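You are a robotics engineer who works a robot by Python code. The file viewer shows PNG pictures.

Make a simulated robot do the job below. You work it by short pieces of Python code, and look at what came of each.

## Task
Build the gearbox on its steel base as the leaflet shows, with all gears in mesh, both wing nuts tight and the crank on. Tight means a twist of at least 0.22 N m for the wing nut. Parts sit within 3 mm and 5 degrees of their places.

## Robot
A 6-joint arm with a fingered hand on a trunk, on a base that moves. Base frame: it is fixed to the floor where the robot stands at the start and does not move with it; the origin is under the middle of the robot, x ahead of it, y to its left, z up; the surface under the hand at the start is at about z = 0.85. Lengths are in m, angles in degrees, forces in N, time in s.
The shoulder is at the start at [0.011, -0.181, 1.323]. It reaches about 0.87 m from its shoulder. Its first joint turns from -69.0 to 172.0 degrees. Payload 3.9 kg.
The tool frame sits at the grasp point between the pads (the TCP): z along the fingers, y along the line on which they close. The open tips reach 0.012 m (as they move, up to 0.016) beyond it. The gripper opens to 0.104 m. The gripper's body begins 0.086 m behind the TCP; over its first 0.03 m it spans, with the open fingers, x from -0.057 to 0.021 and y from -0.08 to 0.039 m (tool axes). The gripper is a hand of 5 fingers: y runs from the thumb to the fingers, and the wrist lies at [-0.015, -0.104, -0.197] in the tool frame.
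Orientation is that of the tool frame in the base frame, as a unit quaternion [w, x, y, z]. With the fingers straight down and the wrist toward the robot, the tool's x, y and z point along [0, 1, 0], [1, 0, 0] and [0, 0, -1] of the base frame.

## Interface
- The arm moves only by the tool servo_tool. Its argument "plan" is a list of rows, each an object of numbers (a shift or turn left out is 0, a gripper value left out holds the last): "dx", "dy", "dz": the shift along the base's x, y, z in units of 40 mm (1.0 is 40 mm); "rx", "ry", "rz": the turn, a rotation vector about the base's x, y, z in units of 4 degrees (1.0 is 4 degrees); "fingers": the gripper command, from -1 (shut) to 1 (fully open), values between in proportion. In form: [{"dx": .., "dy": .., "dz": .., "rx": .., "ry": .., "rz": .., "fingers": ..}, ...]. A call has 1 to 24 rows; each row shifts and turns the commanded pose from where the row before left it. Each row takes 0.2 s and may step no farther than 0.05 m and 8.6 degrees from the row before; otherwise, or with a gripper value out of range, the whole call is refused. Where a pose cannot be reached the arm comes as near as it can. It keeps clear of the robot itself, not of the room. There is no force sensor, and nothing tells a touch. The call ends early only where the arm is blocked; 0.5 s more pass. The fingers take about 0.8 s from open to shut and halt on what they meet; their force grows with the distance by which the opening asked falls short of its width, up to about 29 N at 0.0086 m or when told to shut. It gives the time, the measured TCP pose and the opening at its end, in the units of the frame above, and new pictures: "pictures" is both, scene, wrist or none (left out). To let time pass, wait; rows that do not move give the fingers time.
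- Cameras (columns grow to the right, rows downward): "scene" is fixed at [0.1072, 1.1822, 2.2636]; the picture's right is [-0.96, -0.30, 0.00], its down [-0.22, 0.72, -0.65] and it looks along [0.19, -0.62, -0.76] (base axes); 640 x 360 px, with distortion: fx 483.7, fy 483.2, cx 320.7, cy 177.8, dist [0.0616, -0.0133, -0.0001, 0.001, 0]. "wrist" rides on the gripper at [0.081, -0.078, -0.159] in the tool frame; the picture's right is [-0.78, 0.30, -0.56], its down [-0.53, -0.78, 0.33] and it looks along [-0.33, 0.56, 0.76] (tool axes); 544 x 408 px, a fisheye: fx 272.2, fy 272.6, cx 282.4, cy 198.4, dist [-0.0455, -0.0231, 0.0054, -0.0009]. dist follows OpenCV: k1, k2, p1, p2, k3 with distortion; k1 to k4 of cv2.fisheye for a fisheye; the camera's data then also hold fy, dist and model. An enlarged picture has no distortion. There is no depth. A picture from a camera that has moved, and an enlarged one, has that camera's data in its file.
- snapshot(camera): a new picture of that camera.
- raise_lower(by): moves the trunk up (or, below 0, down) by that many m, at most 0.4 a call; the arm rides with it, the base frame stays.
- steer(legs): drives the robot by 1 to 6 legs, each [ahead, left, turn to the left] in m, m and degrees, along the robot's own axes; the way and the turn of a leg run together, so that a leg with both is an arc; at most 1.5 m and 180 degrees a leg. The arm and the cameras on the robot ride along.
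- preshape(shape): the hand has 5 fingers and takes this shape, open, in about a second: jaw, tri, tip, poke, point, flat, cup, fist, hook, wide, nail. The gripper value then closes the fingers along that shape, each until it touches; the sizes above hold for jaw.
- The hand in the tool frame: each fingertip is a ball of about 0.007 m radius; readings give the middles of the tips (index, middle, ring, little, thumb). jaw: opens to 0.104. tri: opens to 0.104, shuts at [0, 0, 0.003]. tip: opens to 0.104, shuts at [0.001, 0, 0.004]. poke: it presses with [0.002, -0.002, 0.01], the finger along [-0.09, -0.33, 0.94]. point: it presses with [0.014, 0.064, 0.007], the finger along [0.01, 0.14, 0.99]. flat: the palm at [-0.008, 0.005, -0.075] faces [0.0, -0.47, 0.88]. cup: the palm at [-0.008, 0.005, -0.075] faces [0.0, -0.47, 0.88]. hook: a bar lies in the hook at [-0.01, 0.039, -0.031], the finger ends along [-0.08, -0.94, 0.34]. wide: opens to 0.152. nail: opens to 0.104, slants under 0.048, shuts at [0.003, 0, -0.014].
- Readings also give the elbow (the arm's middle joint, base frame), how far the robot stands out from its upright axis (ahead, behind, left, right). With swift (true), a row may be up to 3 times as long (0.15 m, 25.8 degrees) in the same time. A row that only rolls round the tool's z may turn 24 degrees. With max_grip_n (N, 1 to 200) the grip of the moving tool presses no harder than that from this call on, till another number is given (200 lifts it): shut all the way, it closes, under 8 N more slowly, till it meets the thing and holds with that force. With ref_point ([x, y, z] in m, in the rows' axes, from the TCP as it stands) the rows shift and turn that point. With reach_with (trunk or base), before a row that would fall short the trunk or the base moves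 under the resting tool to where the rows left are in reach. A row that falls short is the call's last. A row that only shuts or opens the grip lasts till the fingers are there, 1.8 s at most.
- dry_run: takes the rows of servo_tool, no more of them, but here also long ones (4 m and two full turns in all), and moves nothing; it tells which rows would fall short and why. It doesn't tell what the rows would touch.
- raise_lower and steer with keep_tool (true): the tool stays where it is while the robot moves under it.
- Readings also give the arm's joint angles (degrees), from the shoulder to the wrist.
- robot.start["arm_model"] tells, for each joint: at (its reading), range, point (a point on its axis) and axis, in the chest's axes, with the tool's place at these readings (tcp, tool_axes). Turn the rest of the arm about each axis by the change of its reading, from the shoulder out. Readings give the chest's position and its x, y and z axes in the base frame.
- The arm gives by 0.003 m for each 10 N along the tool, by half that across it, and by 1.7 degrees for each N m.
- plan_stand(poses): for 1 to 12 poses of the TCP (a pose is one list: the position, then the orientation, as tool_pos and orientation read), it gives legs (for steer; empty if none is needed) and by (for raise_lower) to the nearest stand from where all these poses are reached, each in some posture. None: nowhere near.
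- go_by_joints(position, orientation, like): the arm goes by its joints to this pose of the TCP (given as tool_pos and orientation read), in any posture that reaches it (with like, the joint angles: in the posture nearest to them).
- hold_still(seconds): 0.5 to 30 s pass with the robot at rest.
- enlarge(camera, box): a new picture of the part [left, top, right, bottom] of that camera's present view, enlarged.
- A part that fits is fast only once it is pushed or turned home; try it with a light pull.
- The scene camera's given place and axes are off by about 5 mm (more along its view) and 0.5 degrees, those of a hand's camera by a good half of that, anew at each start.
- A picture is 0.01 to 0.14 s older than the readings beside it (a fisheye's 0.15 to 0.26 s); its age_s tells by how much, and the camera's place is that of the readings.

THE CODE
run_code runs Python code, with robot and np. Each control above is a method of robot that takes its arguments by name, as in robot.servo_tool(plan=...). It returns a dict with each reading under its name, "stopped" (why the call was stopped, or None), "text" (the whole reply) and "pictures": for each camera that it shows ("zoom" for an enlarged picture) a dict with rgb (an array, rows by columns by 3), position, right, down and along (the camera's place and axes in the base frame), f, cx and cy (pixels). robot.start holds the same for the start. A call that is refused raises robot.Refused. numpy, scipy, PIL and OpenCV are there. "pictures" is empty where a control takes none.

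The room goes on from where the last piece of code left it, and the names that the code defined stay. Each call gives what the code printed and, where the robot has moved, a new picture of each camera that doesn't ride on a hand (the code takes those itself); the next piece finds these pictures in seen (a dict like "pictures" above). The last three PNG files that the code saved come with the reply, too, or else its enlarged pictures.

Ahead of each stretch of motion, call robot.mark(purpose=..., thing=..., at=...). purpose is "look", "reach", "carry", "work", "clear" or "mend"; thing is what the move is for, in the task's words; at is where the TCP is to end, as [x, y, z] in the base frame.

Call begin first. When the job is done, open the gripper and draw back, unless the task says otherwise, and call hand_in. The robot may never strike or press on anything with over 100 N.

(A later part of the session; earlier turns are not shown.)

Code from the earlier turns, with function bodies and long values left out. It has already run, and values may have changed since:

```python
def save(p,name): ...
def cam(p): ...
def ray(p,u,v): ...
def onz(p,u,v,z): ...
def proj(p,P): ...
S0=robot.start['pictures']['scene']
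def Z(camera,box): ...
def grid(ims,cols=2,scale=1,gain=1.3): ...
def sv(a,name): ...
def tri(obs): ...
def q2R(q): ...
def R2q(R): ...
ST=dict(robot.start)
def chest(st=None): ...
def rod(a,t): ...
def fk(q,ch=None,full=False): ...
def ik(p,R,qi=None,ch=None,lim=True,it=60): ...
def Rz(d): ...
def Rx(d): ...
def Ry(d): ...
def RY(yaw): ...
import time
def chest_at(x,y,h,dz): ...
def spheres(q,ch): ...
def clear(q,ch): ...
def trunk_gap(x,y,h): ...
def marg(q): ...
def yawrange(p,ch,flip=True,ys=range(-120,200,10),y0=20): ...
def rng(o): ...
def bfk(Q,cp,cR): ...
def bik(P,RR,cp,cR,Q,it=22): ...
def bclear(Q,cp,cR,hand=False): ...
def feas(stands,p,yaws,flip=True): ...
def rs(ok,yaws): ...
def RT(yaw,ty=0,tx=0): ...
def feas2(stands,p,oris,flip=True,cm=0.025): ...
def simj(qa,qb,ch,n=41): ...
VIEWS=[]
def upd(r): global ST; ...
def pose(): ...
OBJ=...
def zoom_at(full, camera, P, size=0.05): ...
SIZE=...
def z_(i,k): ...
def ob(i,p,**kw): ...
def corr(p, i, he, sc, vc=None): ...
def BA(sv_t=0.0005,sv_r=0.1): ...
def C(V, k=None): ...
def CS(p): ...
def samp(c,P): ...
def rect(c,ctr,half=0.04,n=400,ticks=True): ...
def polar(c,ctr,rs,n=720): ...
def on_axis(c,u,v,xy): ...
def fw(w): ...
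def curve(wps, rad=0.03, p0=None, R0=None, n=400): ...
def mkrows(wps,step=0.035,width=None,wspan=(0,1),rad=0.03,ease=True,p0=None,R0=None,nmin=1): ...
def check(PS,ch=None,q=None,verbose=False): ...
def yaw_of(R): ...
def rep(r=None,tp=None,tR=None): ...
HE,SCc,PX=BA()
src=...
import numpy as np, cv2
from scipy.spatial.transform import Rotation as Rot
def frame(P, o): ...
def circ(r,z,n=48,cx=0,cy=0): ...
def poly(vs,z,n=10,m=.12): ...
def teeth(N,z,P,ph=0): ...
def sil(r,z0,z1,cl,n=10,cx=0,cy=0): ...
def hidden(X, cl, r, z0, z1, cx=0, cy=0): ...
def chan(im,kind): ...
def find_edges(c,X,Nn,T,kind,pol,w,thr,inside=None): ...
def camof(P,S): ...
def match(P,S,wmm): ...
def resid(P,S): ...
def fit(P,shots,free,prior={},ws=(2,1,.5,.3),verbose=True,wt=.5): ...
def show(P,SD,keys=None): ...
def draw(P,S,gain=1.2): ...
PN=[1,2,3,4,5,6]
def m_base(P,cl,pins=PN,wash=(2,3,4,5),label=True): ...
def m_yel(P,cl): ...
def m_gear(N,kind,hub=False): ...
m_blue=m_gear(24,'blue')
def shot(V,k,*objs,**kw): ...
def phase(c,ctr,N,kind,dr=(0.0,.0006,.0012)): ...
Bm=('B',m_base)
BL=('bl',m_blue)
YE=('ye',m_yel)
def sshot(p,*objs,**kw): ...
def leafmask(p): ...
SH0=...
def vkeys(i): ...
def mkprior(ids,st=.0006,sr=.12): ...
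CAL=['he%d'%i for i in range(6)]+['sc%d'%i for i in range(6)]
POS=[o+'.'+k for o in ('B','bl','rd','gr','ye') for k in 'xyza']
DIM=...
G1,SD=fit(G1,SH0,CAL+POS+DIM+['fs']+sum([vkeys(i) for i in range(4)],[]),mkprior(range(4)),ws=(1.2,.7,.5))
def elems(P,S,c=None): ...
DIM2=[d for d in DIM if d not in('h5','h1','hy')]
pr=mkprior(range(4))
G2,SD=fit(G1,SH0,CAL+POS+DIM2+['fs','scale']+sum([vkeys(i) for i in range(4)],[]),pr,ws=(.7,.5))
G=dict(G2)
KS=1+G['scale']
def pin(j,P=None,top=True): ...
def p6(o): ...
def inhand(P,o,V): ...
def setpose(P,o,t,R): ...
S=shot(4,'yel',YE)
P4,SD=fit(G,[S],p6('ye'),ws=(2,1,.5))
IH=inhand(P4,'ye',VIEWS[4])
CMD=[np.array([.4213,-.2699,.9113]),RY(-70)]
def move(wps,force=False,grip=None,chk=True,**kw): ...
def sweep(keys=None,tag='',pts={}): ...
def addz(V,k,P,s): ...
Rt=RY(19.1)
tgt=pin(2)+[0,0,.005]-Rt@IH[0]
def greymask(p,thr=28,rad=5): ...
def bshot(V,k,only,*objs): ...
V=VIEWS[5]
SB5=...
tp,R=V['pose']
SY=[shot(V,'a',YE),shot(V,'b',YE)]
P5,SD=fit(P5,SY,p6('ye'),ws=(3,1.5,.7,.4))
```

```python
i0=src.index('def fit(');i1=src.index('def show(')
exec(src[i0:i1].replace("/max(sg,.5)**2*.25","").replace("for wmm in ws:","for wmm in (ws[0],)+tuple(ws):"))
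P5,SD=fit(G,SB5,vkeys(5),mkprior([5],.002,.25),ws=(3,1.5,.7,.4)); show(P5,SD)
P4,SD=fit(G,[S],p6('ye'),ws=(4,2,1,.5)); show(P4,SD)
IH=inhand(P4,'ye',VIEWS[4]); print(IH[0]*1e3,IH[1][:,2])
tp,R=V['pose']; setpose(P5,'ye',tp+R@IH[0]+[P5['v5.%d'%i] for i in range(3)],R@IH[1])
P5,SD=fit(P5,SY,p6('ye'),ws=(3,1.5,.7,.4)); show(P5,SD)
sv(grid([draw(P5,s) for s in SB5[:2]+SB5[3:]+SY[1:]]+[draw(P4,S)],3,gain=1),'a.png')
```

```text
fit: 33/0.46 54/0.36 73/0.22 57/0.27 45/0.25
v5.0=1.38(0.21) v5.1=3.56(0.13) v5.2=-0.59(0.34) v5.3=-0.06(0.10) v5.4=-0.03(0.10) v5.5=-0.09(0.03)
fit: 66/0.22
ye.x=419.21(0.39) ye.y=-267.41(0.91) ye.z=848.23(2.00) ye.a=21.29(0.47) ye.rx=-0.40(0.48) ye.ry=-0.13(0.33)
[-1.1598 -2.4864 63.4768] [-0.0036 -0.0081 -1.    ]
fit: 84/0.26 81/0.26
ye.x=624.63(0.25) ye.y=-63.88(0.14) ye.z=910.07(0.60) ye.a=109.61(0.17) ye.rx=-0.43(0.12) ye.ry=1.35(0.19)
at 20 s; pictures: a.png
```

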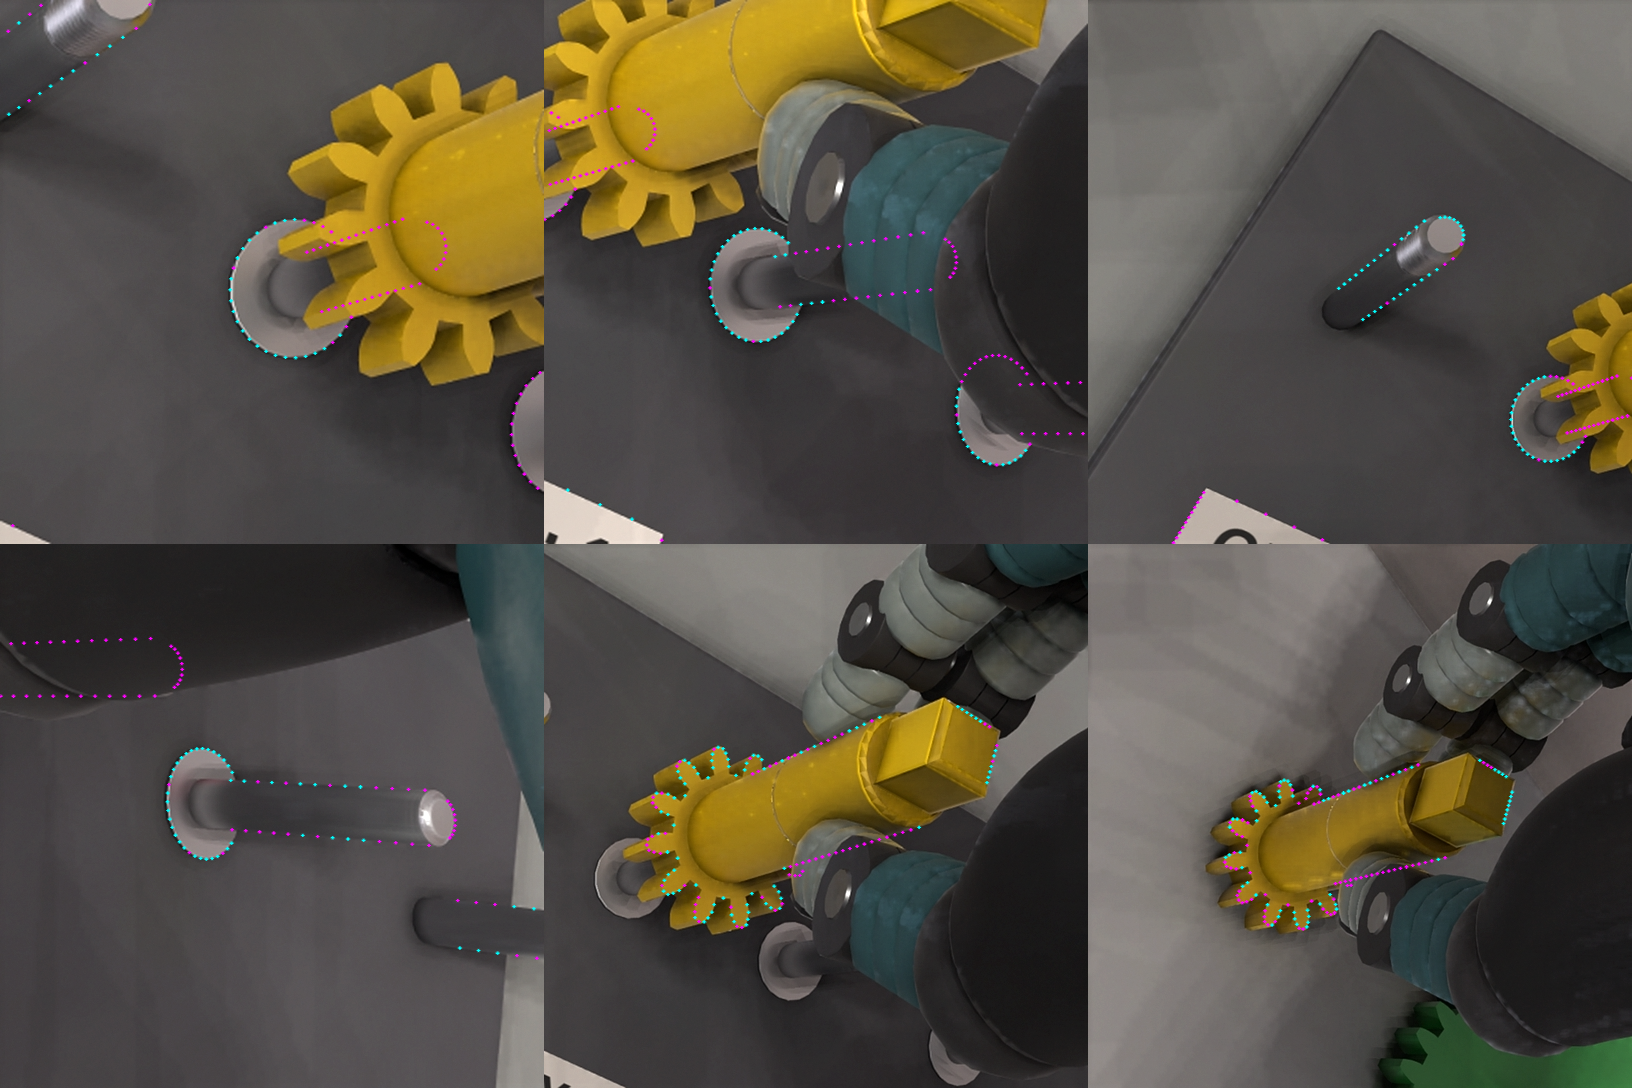

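```python
SCN=CS(S0)
s5=zoom_at(SCN,'scene',pin(2)+[0,0,.02],.05)
P5['y5.x']=0
for k in ('x','y','z','a','rx','ry'): P5['y5.'+k]=P5['ye.'+k]; P5['y4.'+k]=P4['ye.'+k]; P5['ye.'+k]=G.get('ye.'+k,0)
Y4=('y4',m_yel);Y5=('y5',m_yel)
SY=[shot(5,'a',Y5),shot(5,'b',Y5),shot(4,'yel',Y4),sshot(s5,Y5,skip=('teeth',),mask=leafmask(s5))]
pr=mkprior(range(6),.001,.12); pr['scale']=(0,.03); pr['y4.z']=(G['bl.z'],.0007); pr['ye.z']=(G['bl.z'],.001)
fr=CAL+POS+DIM2+['scale','hy']+sum([vkeys(i) for i in (0,1,2,3,5)],[])+p6('y4')+p6('y5')
G3,SD=fit(P5,SH0+SB5+SY,fr,pr,ws=(.8,.5)); show(G3,SD)
sv(grid([draw(G3,s) for s in SY[1:]],3,gain=1),'a.png')
```

```text
fit: 183/0.09 255/0.16 92/0.39 350/0.12 233/0.10 327/0.16 372/0.16 317/0.17 118/0.12 108/0.18 23/0.45 86/0.21 156/0.13 93/0.33 39/0.16 297/0.11 102/0.13 127/0.24 144/0.16 323/0.15 184/0.15 116/0.22 386/0.13 145/0.14 588/0.12 369/0.10 36/0.39 55/0.43 77/0.22 58/0.20 48/0.26 80/0.25 103/0.28 102/0.22 9/0.18
he0=0.20(0.88) he1=2.78(0.80) he2=-2.23(1.35) he3=-0.17(0.07) he4=0.12(0.07) he5=-0.23(0.12) sc0=9.82(3.05) sc1=4.66(3.38) sc2=-7.83(3.60) sc3=-0.06(0.07) sc4=-0.16(0.07) sc5=-0.00(0.12) B.x=626.60(1.01) B.y=-68.80(1.03) B.z=863.64(1.46) B.a=-71.06(0.12) bl.x=410.34(0.77) bl.y=-101.59(0.85) bl.z=849.28(1.45) bl.a=3.72(0.12) rd.x=294.40(0.87) rd.y=123.55(0.95) rd.z=849.68(1.48) rd.a=3.21(0.13) gr.x=320.33(0.84) gr.y=-266.89(0.95) gr.z=849.28(1.45) gr.a=2.24(0.12) ye.x=420.96(0.87) ye.y=-272.05(0.98) ye.z=848.91(0.83) ye.a=19.85(0.57) add=2.01(0.04) ded=3.34(0.04) bl=0.50(0.03) s1=-49.60(0.07) s6=217.73(0.15) h2=40.53(0.30) h3=54.51(0.32) h4=54.54(0.25) h6=66.61(0.54) rpin=3.91(0.02) rw=8.88(0.03) hw=1.00(0.18) rtop=2.97(0.15) l0=-54.52(0.10) l1=44.71(0.13) l2=-39.57(0.14) l3=-55.50(0.14) ry_=8.85(0.04) hy3=85.92(1.80) sq=5.14(0.46) yph=1.88(0.53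) tp=21.98(0.09) rh=4.30(0.05) rhub=12.98(0.18) hhub=19.71(0.18) blueph=7.47(0.14) redph=6.02(0.24) scale=12.86(2.46) hy=11.48(1.59) v0.0=-0.33(0.60) v0.1=0.81(0.58) v0.2=1.24(0.50) v0.3=-0.01(0.07) v0.4=0.07(0.07) v0.5=0.02(0.06) v1.0=-0.34(0.66) v1.1=-1.46(0.67) v1.2=0.07(0.54) v1.3=0.09(0.07) v1.4=0.03(0.07) v1.5=-0.01(0.06) v2.0=-1.32(0.77) v2.1=-1.75(0.63) v2.2=0.00(0.66) v2.3=-0.06(0.08) v2.4=0.00(0.08) v2.5=-0.06(0.06) v3.0=1.12(0.83) v3.1=0.43(0.87) v3.2=-0.98(0.48) v3.3=-0.06(0.08) v3.4=-0.04(0.07) v3.5=0.08(0.06) v5.0=0.58(0.74) v5.1=1.92(0.68) v5.2=-0.01(0.57) v5.3=0.02(0.09) v5.4=-0.00(0.09) v5.5=-0.06(0.07) y4.x=419.23(0.93) y4.y=-268.12(0.89) y4.z=849.10(0.65) y4.a=21.20(0.64) y4.rx=-0.68(0.33) y4.ry=-0.01(0.23) y5.x=625.08(1.03) y5.y=-65.70(1.03) y5.z=910.12(1.02) y5.a=109.57(0.57) y5.rx=-0.35(0.18) y5.ry=1.54(0.24)
at 20 s; pictures: a.png
```

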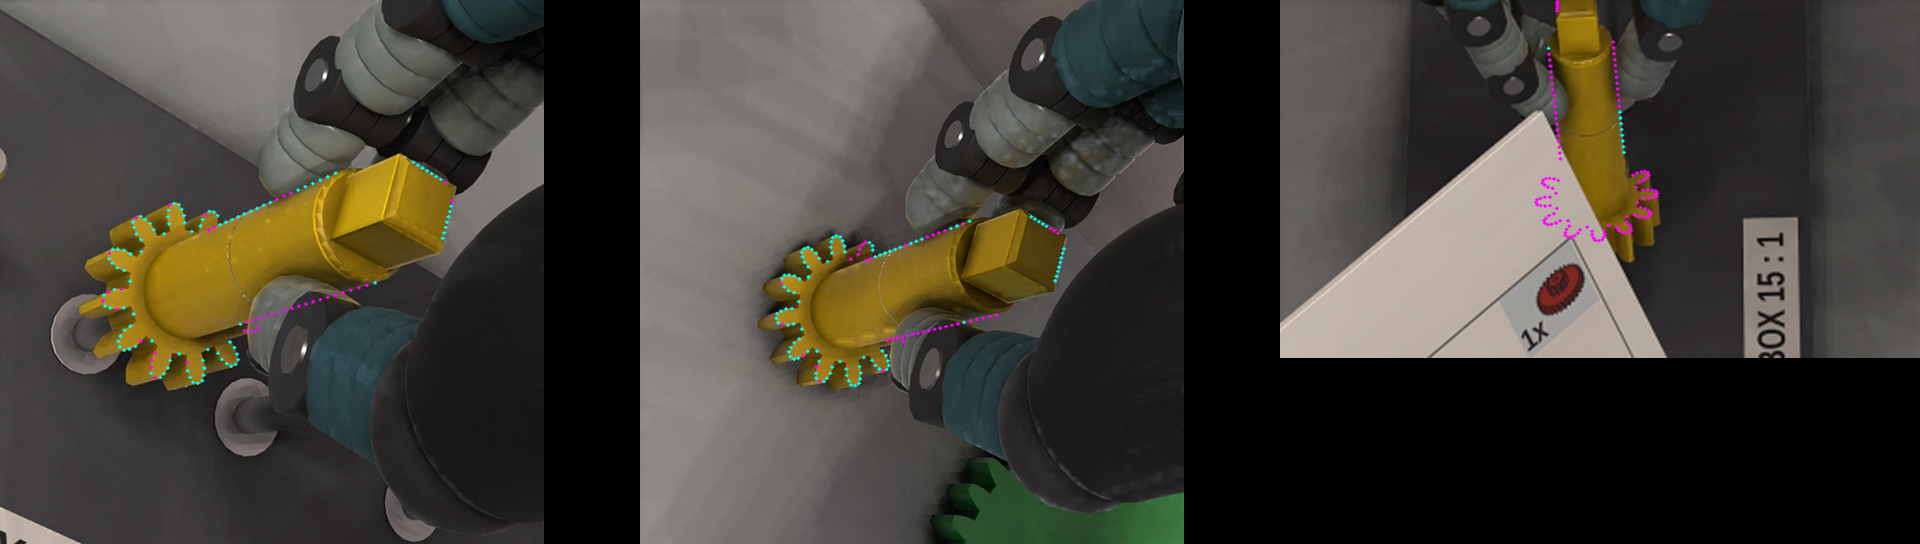

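```python
def side_rect(c,t,R,z0,z1,half,res=1e-4):
    d=c['position']-t; ax=R[:,2]; u=np.cross(ax,d); u/=np.linalg.norm(u)
    s=np.arange(-half,half,res); z=np.arange(z1,z0,-res)
    return samp(c,t+z[:,None,None]*ax+s[None,:,None]*u).copy(),s,z
ims=[]
for S_,o in ((SH0[16],'ye'),(SH0[21],'ye'),(SH0[24],'ye'),(SY[1],'y5'),(SY[3],'y5')):
    t,R=frame(G3,o); im,s,z=side_rect(camof(G3,S_),t,R,-.015,.105,.02,1.5e-4)
    for x in (-.009,.009): im[::6,np.argmin(abs(s-x))]=(0,255,255)
    for zz in np.arange(0,.1,.01): im[np.argmin(abs(z-zz)),:12]=(255,0,0)
    ims.append(im)
sv(grid(ims,5),'a.png')
```

```text
at 20 s; pictures: a.png
```

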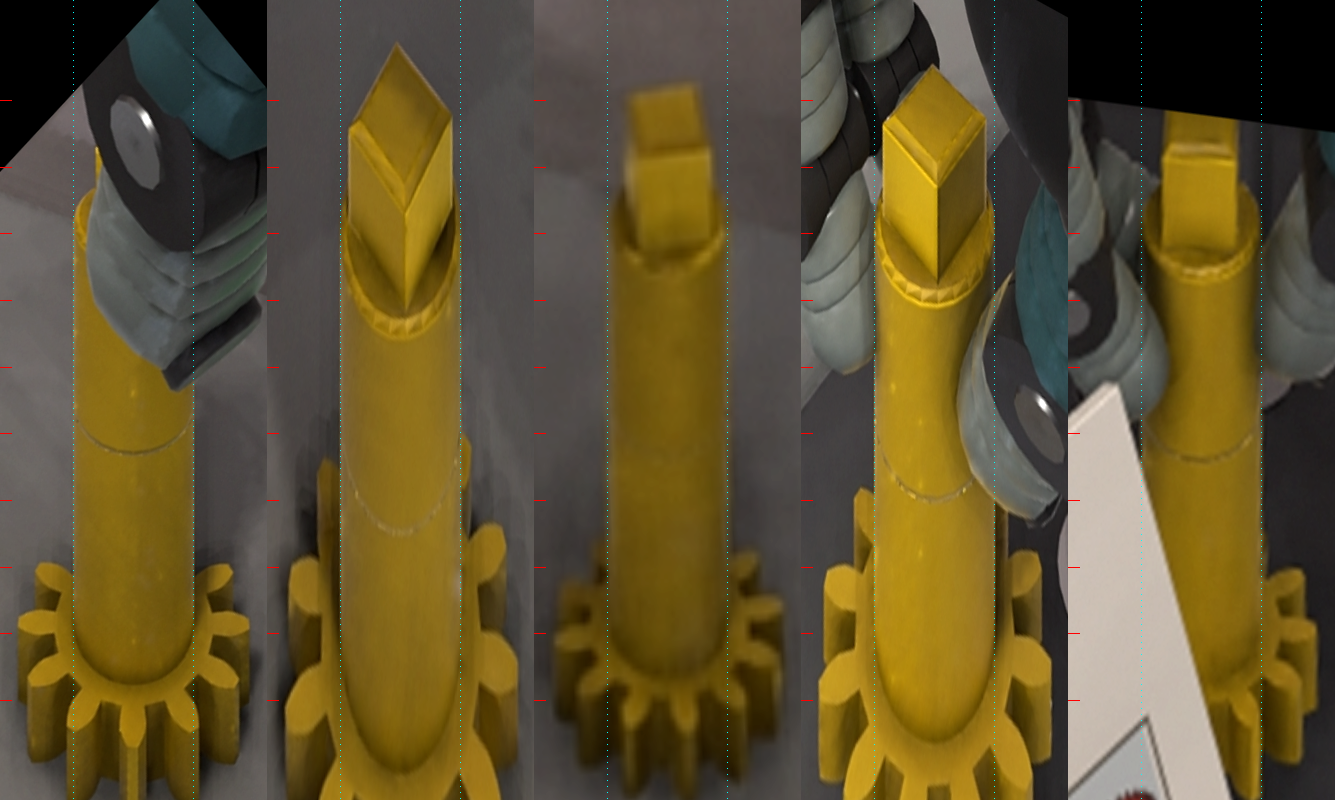

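```python
G=dict(G3); G['h5']=G['h4'];G['h1']=G['h6']; KS=1+G['scale']
HE=np.array([G['he%d'%i] for i in range(6)]); SCc=np.array([G['sc%d'%i] for i in range(6)]); SCN=CS(S0)
def vpose(P,V):
    tp,R=V['pose']; vc=np.array([P.get('v%s.%d'%(V['id'],i),0) for i in range(6)])
    return tp+vc[:3],Rot.from_rotvec(vc[3:]).as_matrix()@R
def inhand(P,o,V):
    tp,R=vpose(P,V); t,Ro=frame(P,o); return R.T@(t-tp),R.T@Ro
def align(P,o,V,t1,R1,loc=np.zeros(3)):
    # commanded pose that takes object o from its measured pose to (t1,R1); loc: point of the object that goes to t1
    t,R=frame(P,o); t=t+R@loc; tp,_=vpose(P,V); dR=R1@R.T
    return CMD[0]+(t1+dR@(tp-t)-tp), dR@CMD[1]
def RZ(a): return rod([0,0,1],a)
def carryv(P,Va,Vb):
    for i in range(6): P['v%s.%d'%(Vb['id'],i)]=P.get('v%s.%d'%(Va['id'],i),0)
def predict(P,o,V,ih):
    tp,R=vpose(P,V); setpose(P,o,tp+R@ih[0],R@ih[1])
IH=inhand(G,'y5',VIEWS[5]); print(IH[0]*1e3)
Rw=RZ(G['B.a']+np.pi)
r=move([align(G,'y5',VIEWS[5],pin(2)+[0,0,.0015],Rw)],nmin=2)
def look_yel(tag):
    V=sweep(tag=tag,pts={'a':(pin(2)+[0,0,.0],.035),'b':(pose()[0]-[0,0,.02],.045),'w2':(pin(2,top=False),.03),'p1':(pin(1)-[0,0,.03],.045),'p3':(pin(3)-[0,0,.03],.04),'label':([.575,-.065,.863],.06),'p5':(pin(5)-[0,0,.04],.04)})
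    P=dict(G); carryv(P,VIEWS[5],V)
    SB_=[bshot(V,'w2',['w2','p1']),bshot(V,'p3',['w3','w4','p3','label']),bshot(V,'label',['label','p1','w2']),bshot(V,'p1',['p1','t1','w2']),bshot(V,'p5',['w5','p5','p6'])]
    P,SD=fit(P,SB_,vkeys(V['id']),mkprior([V['id']],.002,.15),ws=(2,1,.5)); show(P,SD)
    predict(P,'y5',V,IH); SY=[shot(V,'a',Y5),shot(V,'b',Y5)]
    P,SD=fit(P,SY,p6('y5'),ws=(2,1,.5)); show(P,SD); print('offset',(frame(P,'y5')[0]-pin(2))*1e3,'inhand',inhand(P,'y5',V)[0]*1e3)
    return V,P,SY
V,P,SY=look_yel('yellow aligned')
sv(draw(P,SY[1],1),'a.png')
```

```text
[-0.8412 -3.1542 62.4571]
check: err 0.0000 margin 36 maxstep 1 (0.082, 'leaf:cam') [ 34.  17.   0.  80.  26. -77. -16.]
t=21.1 p=[ 0.6245 -0.0708  0.9678] yaw=18.48 z_axis=[ 0.0282  0.0118 -0.9995] w=0.0098 err_mm=[-0.4 -0.7 -1. ] err_deg=[ 0.34 -0.07  0.02]
fit: 34/0.44 58/0.27 97/0.16 57/0.29 54/0.23
v6.0=0.40(0.17) v6.1=3.26(0.11) v6.2=-0.56(0.29) v6.3=0.01(0.08) v6.4=0.03(0.08) v6.5=0.01(0.03)
fit: 32/0.77 49/0.40
y5.x=621.47(0.41) y5.y=-66.14(0.19) y5.z=904.61(1.18) y5.a=108.30(0.48) y5.rx=2.30(0.28) y5.ry=4.74(0.46)
offset [-5.1361  2.6628 -0.0881] inhand [ 2.2627 -4.6939 62.5245]
at 21 s; pictures: scene, a.png
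```

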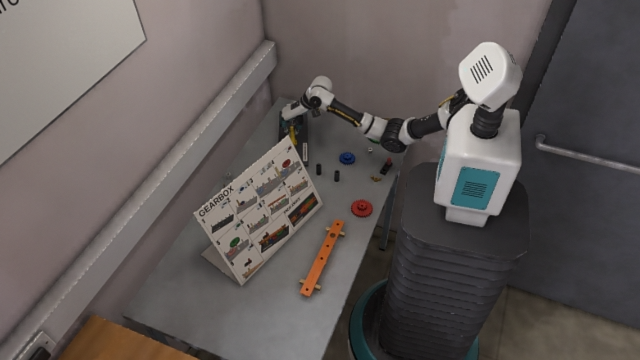

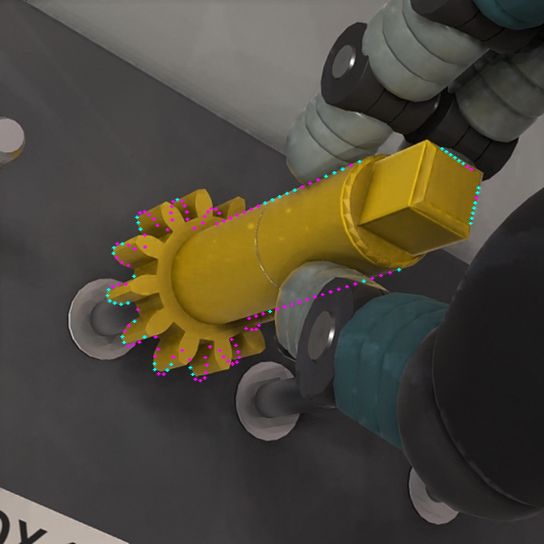

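```python
def score(P,shots):
    s=0
    for S in shots: match(P,S,.5); s+=(np.abs(resid(P,S))<.7).sum()
    return s
def mfit(P,shots,o,free=None,d=.003,ws=(1.5,1,.5),prior={},da=(0,)):
    best=None
    for dx,dy in [(0,0),(1,0),(-1,0),(0,1),(0,-1),(1,1),(1,-1),(-1,1),(-1,-1)]:
      for a in da:
        Q=dict(P); Q[o+'.x']+=dx*d; Q[o+'.y']+=dy*d; Q[o+'.a']=Q.get(o+'.a',0)+np.radians(a)
        Q,SD=fit(Q,shots,free or p6(o),prior,ws=ws,verbose=False); s=score(Q,shots)
        if best is None or s>best[0]: best=(s,Q,SD)
    score(best[1],shots); print('score',best[0]); return best[1],best[2]
predict(P,'y5',V,IH); P,SD=mfit(P,SY,'y5'); show(P,SD); print('offset',(frame(P,'y5')[0]-pin(2))*1e3,'inhand',inhand(P,'y5',V)[0]*1e3)
print(VIEWS[4]['st']['fingertips'],VIEWS[5]['st']['fingertips'],ST['fingertips'],sep='\n')
s6=zoom_at(SCN,'scene',pin(2)+[0,0,.02],.05)
sv(grid([draw(P,SY[1],1),VIEWS[5]['z']['b'],draw(P,sshot(s6,Y5))],3,gain=1),'a.png')
```

```text
score 144
y5.x=626.59(0.27) y5.y=-68.52(0.14) y5.z=906.82(0.60) y5.a=108.85(0.18) y5.rx=-0.00(0.12) y5.ry=-0.13(0.19)
offset [-0.0179  0.2844  2.1243] inhand [-1.6114 -0.53   60.4267]
[[0.0096, 0.0117, 0.0038], [-0.0085, 0.01, 0.0038], [-0.0249, -0.0064, -0.0578], [-0.0357, -0.0081, -0.0642], [0.0011, -0.0128, 0.0028]]
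[[0.0096, 0.0117, 0.0038], [-0.0085, 0.01, 0.0038], [-0.0247, -0.0053, -0.0665], [-0.0369, -0.0048, -0.071], [-0.0007, -0.0129, 0.0029]]
[[0.0096, 0.0117, 0.0038], [-0.0085, 0.01, 0.0038], [-0.0247, -0.0053, -0.0665], [-0.0369, -0.0048, -0.071], [-0.0007, -0.0129, 0.0029]]
at 21 s; pictures: a.png
```

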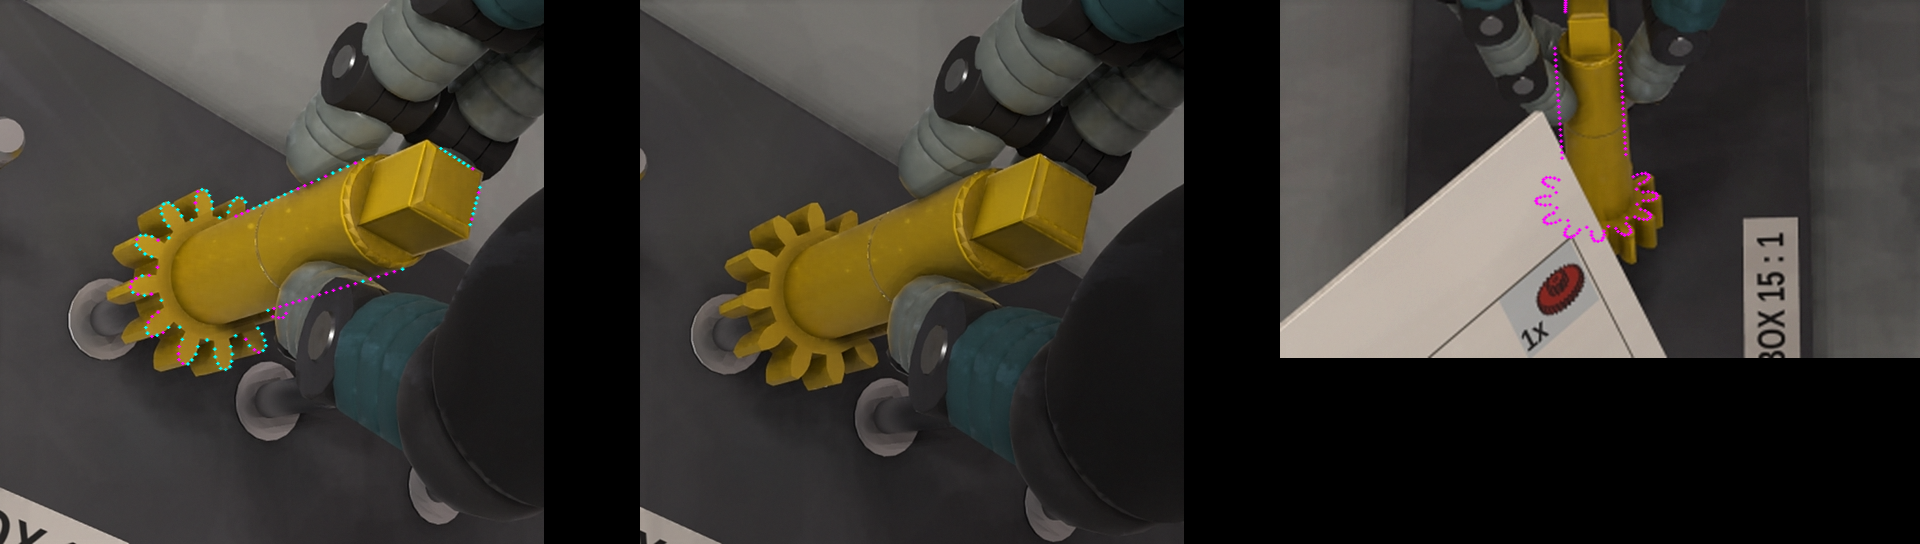

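```python
def camRt(p):
    A=np.array([p['right'],p['down'],p['along']]).T; U,_,Vt=np.linalg.svd(A); return np.array(p['position']),U@Vt
ms=[]
for V_ in VIEWS:
    tp,R=V_['pose']; c,A=camRt(V_['full']); ms.append((R.T@(c-tp),R.T@A)); print(V_['id'],ms[-1][0]*1e3,np.degrees(Rot.from_matrix(ms[-1][1]@ms[0][1].T).as_rotvec()))
r=robot.snapshot(camera='wrist'); print(r['text'], r.keys()); print(camRt(r['pictures']['wrist'])[0]-camRt(VIEWS[6]['full'])[0], [z['position']-VIEWS[6]['full']['position'] for z in VIEWS[6]['z'].values()])
```

```text
0 [  82.2  -77.4 -158.3] [0. 0. 0.]
1 [  80.3431  -77.4872 -159.6236] [0.1158 0.1131 0.0394]
2 [  82.2808  -79.4711 -159.2867] [-0.0531  0.089  -0.0171]
3 [  81.4551  -76.6487 -159.4121] [ 0.0802 -0.0461 -0.0868]
4 [  80.0313  -78.842  -158.6616] [-0.1323 -0.1239 -0.0275]
5 [  79.9758  -79.0023 -158.7882] [ 0.1408 -0.0136 -0.2737]
6 [  79.6061  -76.4141 -160.3264] [-0.0062 -0.0403  0.0415]
taken dict_keys(['stopped', 'text', 'taken', 'pictures'])
[0. 0. 0.] [array([0., 0., 0.]), array([0., 0., 0.]), array([0., 0., 0.]), array([0., 0., 0.]), array([0., 0., 0.]), array([0., 0., 0.]), array([0., 0., 0.])]
at 21 s; pictures: none, as the robot has not moved
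```

```python
MT=np.mean([m[0] for m in ms],0); MR=Rot.from_matrix([m[1] for m in ms]).mean().as_matrix(); print(MT)
def toolof(p):
    c,A=camRt(p); R=A@MR.T; return c-R@MT,R
for V_ in VIEWS: V_['pose']=toolof(V_['full'])
def sweep(keys=None,tag='',pts={}):
    time.sleep(.35)
    full=robot.snapshot(camera='wrist')['pictures']['wrist']
    V={'full':full,'pose':toolof(full),'st':dict(ST),'tag':tag,'z':{},'id':len(VIEWS)}
    VIEWS.append(V)
    for k in (keys or []): addz(V,k,OBJ[k],SIZE.get(k,.05))
    for k,(P,s) in pts.items(): addz(V,k,P,s)
    return V
IH=inhand(P,'y5',VIEWS[6]); print(IH[0]*1e3, inhand(G,'y5',VIEWS[5])[0]*1e3)
def down(dzs,dxy=(0,0),extra=None,grip=None):
    rows=[{'dz':d/.04} for d in dzs]; rows[0].update(dx=dxy[0]/.04,dy=dxy[1]/.04)
    if extra: rows+=extra
    r=upd(robot.servo_tool(plan=rows,**({'max_grip_n':grip} if grip else {})))
    if r['stopped']: print(r['text']); CMD[:]=pose()
    else: CMD[0]=CMD[0]+[dxy[0],dxy[1],sum(dzs)]
    rep(r,*CMD); return r
r=down([-.002,-.002,-.003,-.006,-.009,-.009,-.007,-.003,-.0012],(0,-.0002))
def look_yel(tag):
    V=sweep(tag=tag,pts={'a':(pose()[0]-[0,0,.05],.03),'b':(pose()[0]-[0,0,.02],.045),'p1':(pin(1)-[0,0,.04],.04),'p3':(pin(3)-[0,0,.04],.035),'label':([.575,-.065,.863],.055),'p5':(pin(5)-[0,0,.04],.04)})
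    P=dict(G); carryv(P,VIEWS[5],V)
    SB_=[bshot(V,'p3',['w3','p3','label']),bshot(V,'label',['label','p1']),bshot(V,'p1',['p1','t1'])]
    P,SD=fit(P,SB_,vkeys(V['id']),mkprior([V['id']],.002,.15),ws=(3,1.5,.8,.5)); show(P,SD)
    predict(P,'y5',V,IH); SY=[shot(V,'a',Y5),shot(V,'b',Y5)]
    P,SD=mfit(P,SY,'y5',d=.002); show(P,SD); print('offset',(frame(P,'y5')[0]-pin(2,top=False))*1e3,'inhand',inhand(P,'y5',V)[0]*1e3)
    return V,P,SY
V,P,SY=look_yel('yellow down')
sv(grid([V['full'],draw(P,SY[1],1)],2,gain=1),'a.png')
```

```text
[ 0.0808 -0.0779 -0.1592]
[-0.1162 -1.9898 61.6426] [-0.2346 -1.9052 61.9016]
t=23.4 p=[ 0.6261 -0.0708  0.9263] yaw=18.39 z_axis=[ 0.027   0.0101 -0.9996] w=0.0098 err_mm=[ 1.2 -0.5 -0.3] err_deg=[ 0.25 -0.   -0.07]
fit: 7/1.11 66/0.06 32/0.16
v7.0=1.27(0.18) v7.1=1.39(0.08) v7.2=1.35(0.33) v7.3=-0.02(0.10) v7.4=-0.01(0.12) v7.5=0.01(0.09)
score 172
y5.x=626.79(0.23) y5.y=-68.99(0.13) y5.z=866.31(0.52) y5.a=107.61(0.15) y5.rx=-0.69(0.11) y5.ry=-1.16(0.17)
offset [ 0.1818 -0.1918  2.6663] inhand [-0.8539 -1.1907 61.5505]
at 23 s; pictures: scene, a.png
```

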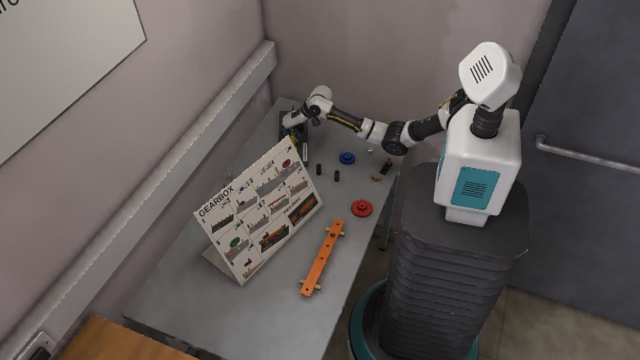

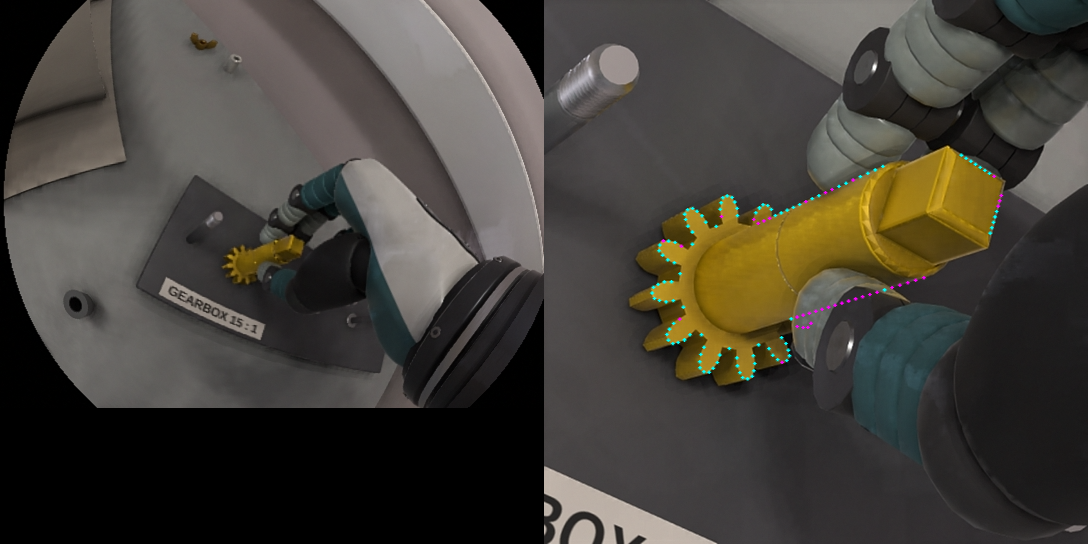

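```python
def opento(w,grip=None):
    r=upd(robot.servo_tool(plan=[{'fingers':fw(w)}],**({'max_grip_n':grip} if grip else {}))); return r
robot.mark(purpose='clear',thing='yellow pinion shaft',at=[.622,-.07,.975])
r=opento(.045); rep(r)
GOFF=np.array([-.0002,-.001,0])   # where a gripped round part sits in the tool frame
bl=frame(G,'bl')[0]; Rp=RY(26.2); g=np.r_[bl[:2],.8722]-Rp@GOFF
robot.mark(purpose='reach',thing='blue gear',at=[float(x) for x in g])
r=move([([.625,-.070,.985],RY(19)),([.50,-.09,.975],RY(23)),(g+[.004,0,.05],Rp),(g+[0,0,.022],Rp)],width=.056,wspan=(.3,.8))
V=sweep(tag='over blue',pts={'a':(bl+[0,0,.012],.042)})
P=dict(G); S=shot(V,'a',BL); P,SD=fit(P,[S],vkeys(V['id']),mkprior([V['id']],.0015,.12),ws=(3,1.5,.7,.4)); show(P,SD)
print('in tool',inhand(P,'bl',V)[0]*1e3); print(ST['fingertips'])
s=zoom_at(SCN,'scene',pin(2),.06)
sv(grid([draw(P,S,1),s],2,gain=1.1),'a.png')
```

```text
t=25.0 p=[ 0.6238 -0.0704  0.927 ] yaw=18.39 z_axis=[ 0.027   0.0101 -0.9996] w=0.0455
check: err 0.0000 margin 24 maxstep 9 (0.063, 'table:elbow') [-14.  44.   0. 117.  45. -59.  -4.]
t=28.4 p=[ 0.4112 -0.1009  0.8941] yaw=25.99 z_axis=[ 0.0038  0.0023 -1.    ] w=0.0553 err_mm=[ 0.1  0.1 -0.1] err_deg=[ 0.13 -0.22 -0.21]
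fit: 292/0.13
v8.0=-1.64(0.16) v8.1=2.95(0.09) v8.2=-0.38(0.30) v8.3=0.01(0.10) v8.4=-0.01(0.10) v8.5=0.04(0.06)
in tool [-3.1383 -0.6638 45.5828]
[[0.0089, 0.0357, 0.004], [-0.0094, 0.0352, 0.0038], [-0.0235, -0.0067, -0.0563], [-0.0355, -0.0094, -0.0624], [0.0004, -0.0362, 0.002]]
at 28 s; pictures: scene, a.png
```

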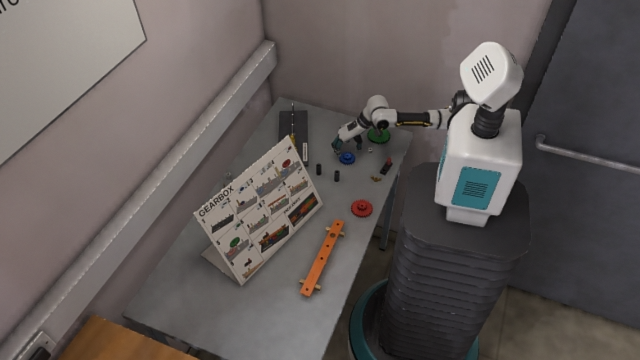

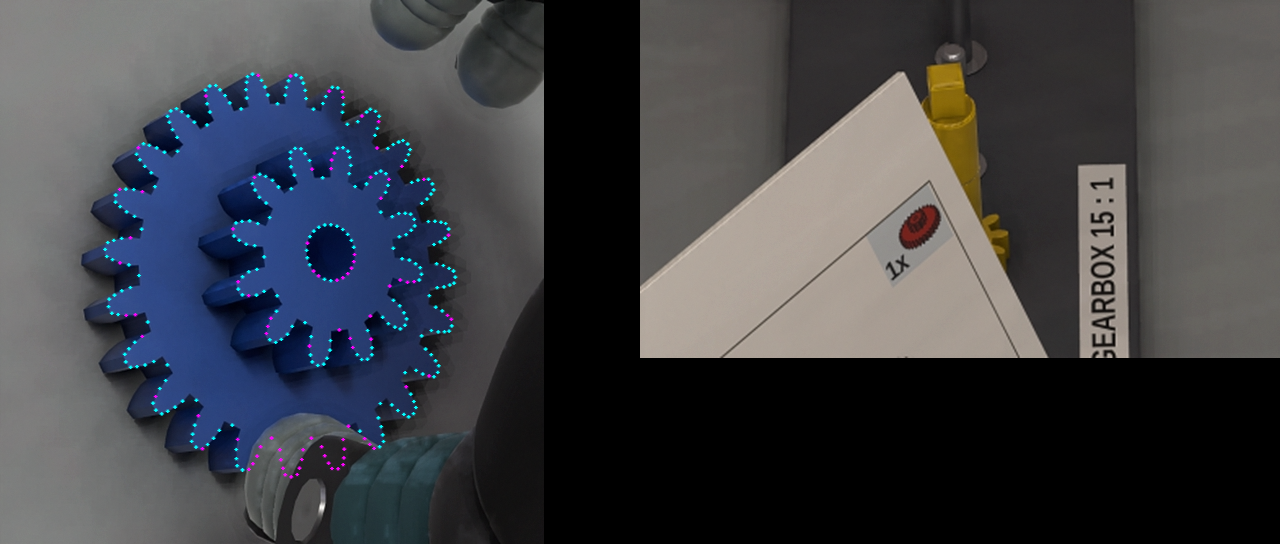

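```python
GOFF=np.array([-.0002,-.0021,0])
def goto_grasp(P,o,V,h,Rn=None,off=None,loc=np.zeros(3)):
    # commanded pose that puts the point loc of o at the grip centre, h under the TCP
    tp,R=vpose(P,V); t,Ro=frame(P,o); t=t+Ro@loc; R1=R if Rn is None else Rn
    p1=t-R1@((GOFF if off is None else off)+[0,0,h])
    return CMD[0]+(p1-tp), R1@R.T@CMD[1]
def shut(n):
    r=upd(robot.servo_tool(plan=[{'fingers':-1}],max_grip_n=n)); rep(r); print(r['fingertips']); return r
p1,R1=goto_grasp(P,'bl',V,.0230,RY(26.2)); print(p1-CMD[0])
r=move([(p1+[0,0,.012],R1),(p1,R1)],step=.012,width=.048)
r=shut(12)
V2=sweep(tag='grip blue',pts={'a':(bl+[0,0,.012],.042)})
carryv(P,V,V2); BH=('bh',m_blue); setpose(P,'bh',*frame(P,'bl'))
S=shot(V2,'a',BH); P,SD=mfit(P,[S],'bh',d=.0015); show(P,SD); IH=inhand(P,'bh',V2); print(IH[0]*1e3,IH[1][:,2])
sv(draw(P,S,1.2),'a.png')
```

```text
[ 0.0028 -0.0019 -0.0226]
check: err 0.0000 margin 27 maxstep 3 (0.076, 'table:elbow') [-12.  39.   0. 113.  44. -60.  -9.]
t=29.3 p=[ 0.4142 -0.1032  0.8721] yaw=26.40 z_axis=[-0.0045  0.0004 -1.    ] w=0.0475 err_mm=[ 0.3 -0.3  0.5] err_deg=[0.16 0.01 0.06]
t=30.7 p=[ 0.4141 -0.1033  0.8725] yaw=26.40 z_axis=[-0.0028 -0.0006 -1.    ] w=0.0298
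[[0.0089, 0.0211, 0.0037], [-0.0093, 0.0199, 0.0033], [-0.0252, -0.007, -0.0599], [-0.0363, -0.007, -0.0659], [-0.0004, -0.0222, 0.0028]]
score 222
bh.x=409.84(0.22) bh.y=-99.89(0.11) bh.z=849.23(0.32) bh.a=7.39(0.11) bh.rx=0.08(0.25) bh.ry=0.03(0.22)
[-0.6205 -1.3326 22.2889] [ 0.0031 -0.0018 -1.    ]
at 31 s; pictures: scene, a.png
```

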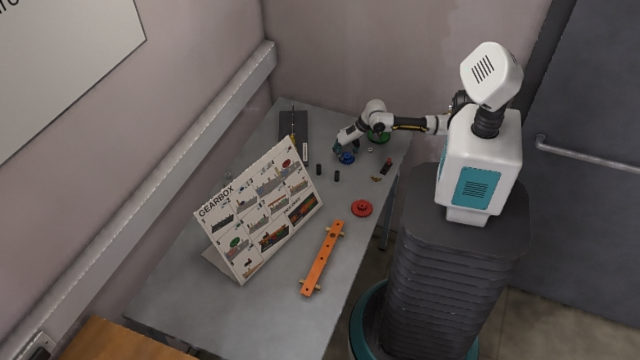

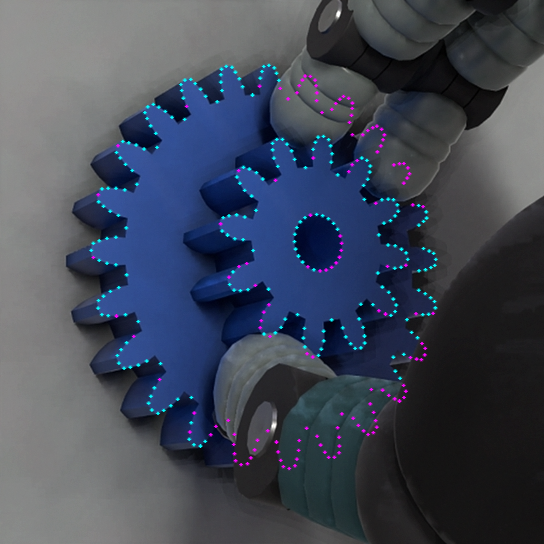

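```python
P7=dict(G); 
for i,x in enumerate([1.27e-3,1.39e-3,1.35e-3,0,0,0]): P7['v7.%d'%i]=x
DOFF=vpose(P7,VIEWS[7])[0]-np.array([.6249,-.0703,.9266]); print(DOFF, vpose(P,V2)[0]-CMD[0])
ROW=np.array([np.cos(G['B.a']),np.sin(G['B.a']),0])
Rt=RY(45.2); tgt=pin(3)+[0,0,.006]+ROW*.002-Rt@IH[0]-DOFF; print(tgt)
robot.mark(purpose='carry',thing='blue gear',at=[float(x) for x in tgt-[0,0,.06]-ROW*.002])
r=move([(CMD[0]+[.005,0,.05],RY(27)),([.56,-.135,.958],RY(40)),(tgt+ROW*.008+[0,0,.003],Rt),(tgt,Rt)])
def basepts(): return {'p1':(pin(1)-[0,0,.035],.045),'label':([.575,-.065,.863],.06),'w3':(pin(3,top=False),.03),'w4':(pin(4,top=False)+[0,0,.01],.035),'p5':(pin(5)-[0,0,.04],.04),'p6':(pin(6)-[0,0,.035],.045),'yel':(pin(2,top=False)+[0,0,.012],.028)}
V=sweep(tag='blue over pin3',pts=dict(basepts(),a=(pose()[0]-[0,0,.01],.042)))
sv(grid([V['full']]+[V['z'][k] for k in ('a','yel','w3','w4','p5')],3,.8),'a.png')
```

```text
[0.001  0.0018 0.0013] [-0.0031  0.0041 -0.0001]
[ 0.6416 -0.1142  0.9459]
check: err 0.0000 margin 27 maxstep 14 (0.071, 'wall:elbow') [ 51.  22.   0.  47.  45. -79. -57.]
t=34.1 p=[ 0.6431 -0.1145  0.9477] yaw=45.08 z_axis=[ 0.0045  0.0003 -1.    ] w=0.0261 err_mm=[ 1.5 -0.3  1.8] err_deg=[ 0.02 -0.26 -0.12]
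at 34 s; pictures: scene, a.png
```

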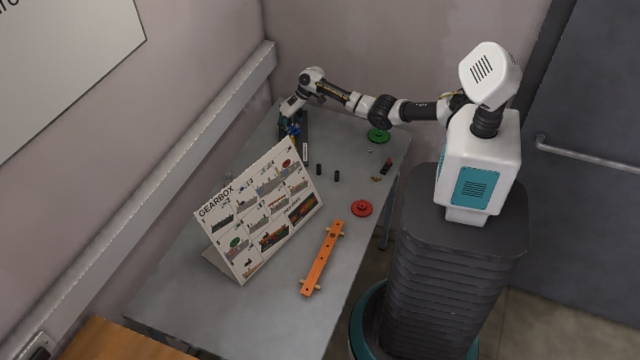

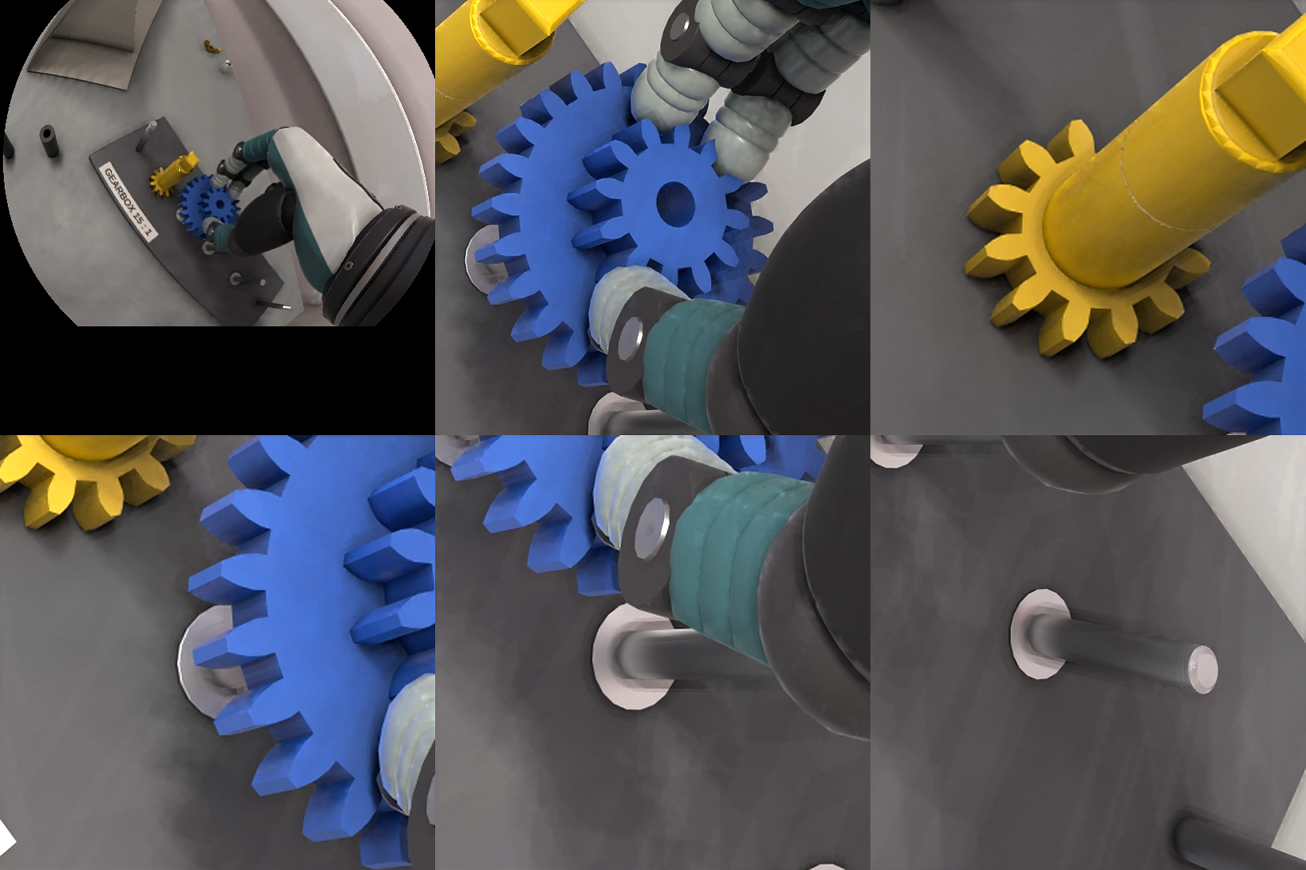

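```python
def fitview(V,shots,P=None,ws=(3,1.5,.8,.5),extra=[]):
    P=dict(P or G); tp=V['pose'][0]
    for i in range(3): P['v%s.%d'%(V['id'],i)]=float((CMD[0]+DOFF-tp)[i])
    P,SD=fit(P,shots,vkeys(V['id'])+extra,mkprior([V['id']],.002,.15),ws=ws); show(P,SD); print('true-cmd',(vpose(P,V)[0]-CMD[0])*1e3); return P
def seat(j,h=0): return pin(j,top=False)+[0,0,KS*G['hw']+h]
SB_=[bshot(V,'p1',['p1','t1']),bshot(V,'label',['label']),bshot(V,'w3',['w3']),bshot(V,'w4',['w4','p4']),bshot(V,'p5',['w5','p5','t5']),bshot(V,'p6',['p6','t6'])]
P=fitview(V,SB_)
setpose(P,'ys',seat(2),RZ(np.radians(107.6))); YS=('ys',m_yel)
S1=shot(V,'yel',YS); P,SD=fit(P,[S1],p6('ys'),ws=(1.5,.8,.5)); show(P,SD); print((frame(P,'ys')[0]-seat(2))*1e3)
predict(P,'bh',V,IH); S2=shot(V,'a',BH); P,SD=mfit(P,[S2],'bh',d=.002,da=(0,-4,4)); show(P,SD); print('offset',(frame(P,'bh')[0]-pin(3))*1e3,'inhand',inhand(P,'bh',V)[0]*1e3); print(ST['fingertips'])
def meshphase(ph1,N1,N2):
    # phase that the next gear down the row needs (mod its pitch), given the phase of the one before
    a=G['B.a']; p1=2*np.pi/N1; p2=2*np.pi/N2; d=(ph1-a+p1/2)%p1-p1/2
    return (a+np.pi+p2/2-d*N1/N2)%p2
need=meshphase(P['ys.a']+G['yph'],12,24); print('need',np.degrees(need),'has',np.degrees(P['bh.a'])%15)
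s=zoom_at(SCN,'scene',pin(3)+[0,0,.01],.05); S3=sshot(s,BH,mask=leafmask(s)); match(P,S3,.8); print(np.median(resid(P,S3)))
sv(grid([draw(P,S1,1),draw(P,S2,1),draw(P,S3,1.3)],3,gain=1),'a.png')
```

```text
fit: 33/0.22 63/0.24 14/0.33 35/0.30 51/0.24 24/0.10
v10.0=0.73(0.11) v10.1=3.08(0.15) v10.2=-1.08(0.16) v10.3=0.01(0.09) v10.4=-0.01(0.08) v10.5=0.02(0.04)
true-cmd [ 1.6709  2.6033 -0.063 ]
fit: 105/0.21
ys.x=626.51(0.51) ys.y=-68.99(0.24) ys.z=865.16(0.98) ys.a=114.46(0.19) ys.rx=-0.07(0.34) ys.ry=0.21(0.69)
[-0.0904 -0.1831  0.5042]
score 207
bh.x=642.81(0.26) bh.y=-113.06(0.08) bh.z=923.08(0.34) bh.a=22.91(0.12) bh.rx=-0.74(0.25) bh.ry=-0.49(0.27)
offset [ 1.4172 -1.1442  4.2259] inhand [-0.7208 -1.461  22.7237]
[[0.0105, 0.0198, 0.0043], [-0.0094, 0.0176, 0.0024], [-0.0256, -0.0041, -0.0648], [-0.0369, -0.0053, -0.0715], [0.0011, -0.0211, 0.0021]]
need 7.736637785930738 has 7.906636799542461
0.21428781565311555
at 34 s; pictures: a.png
```

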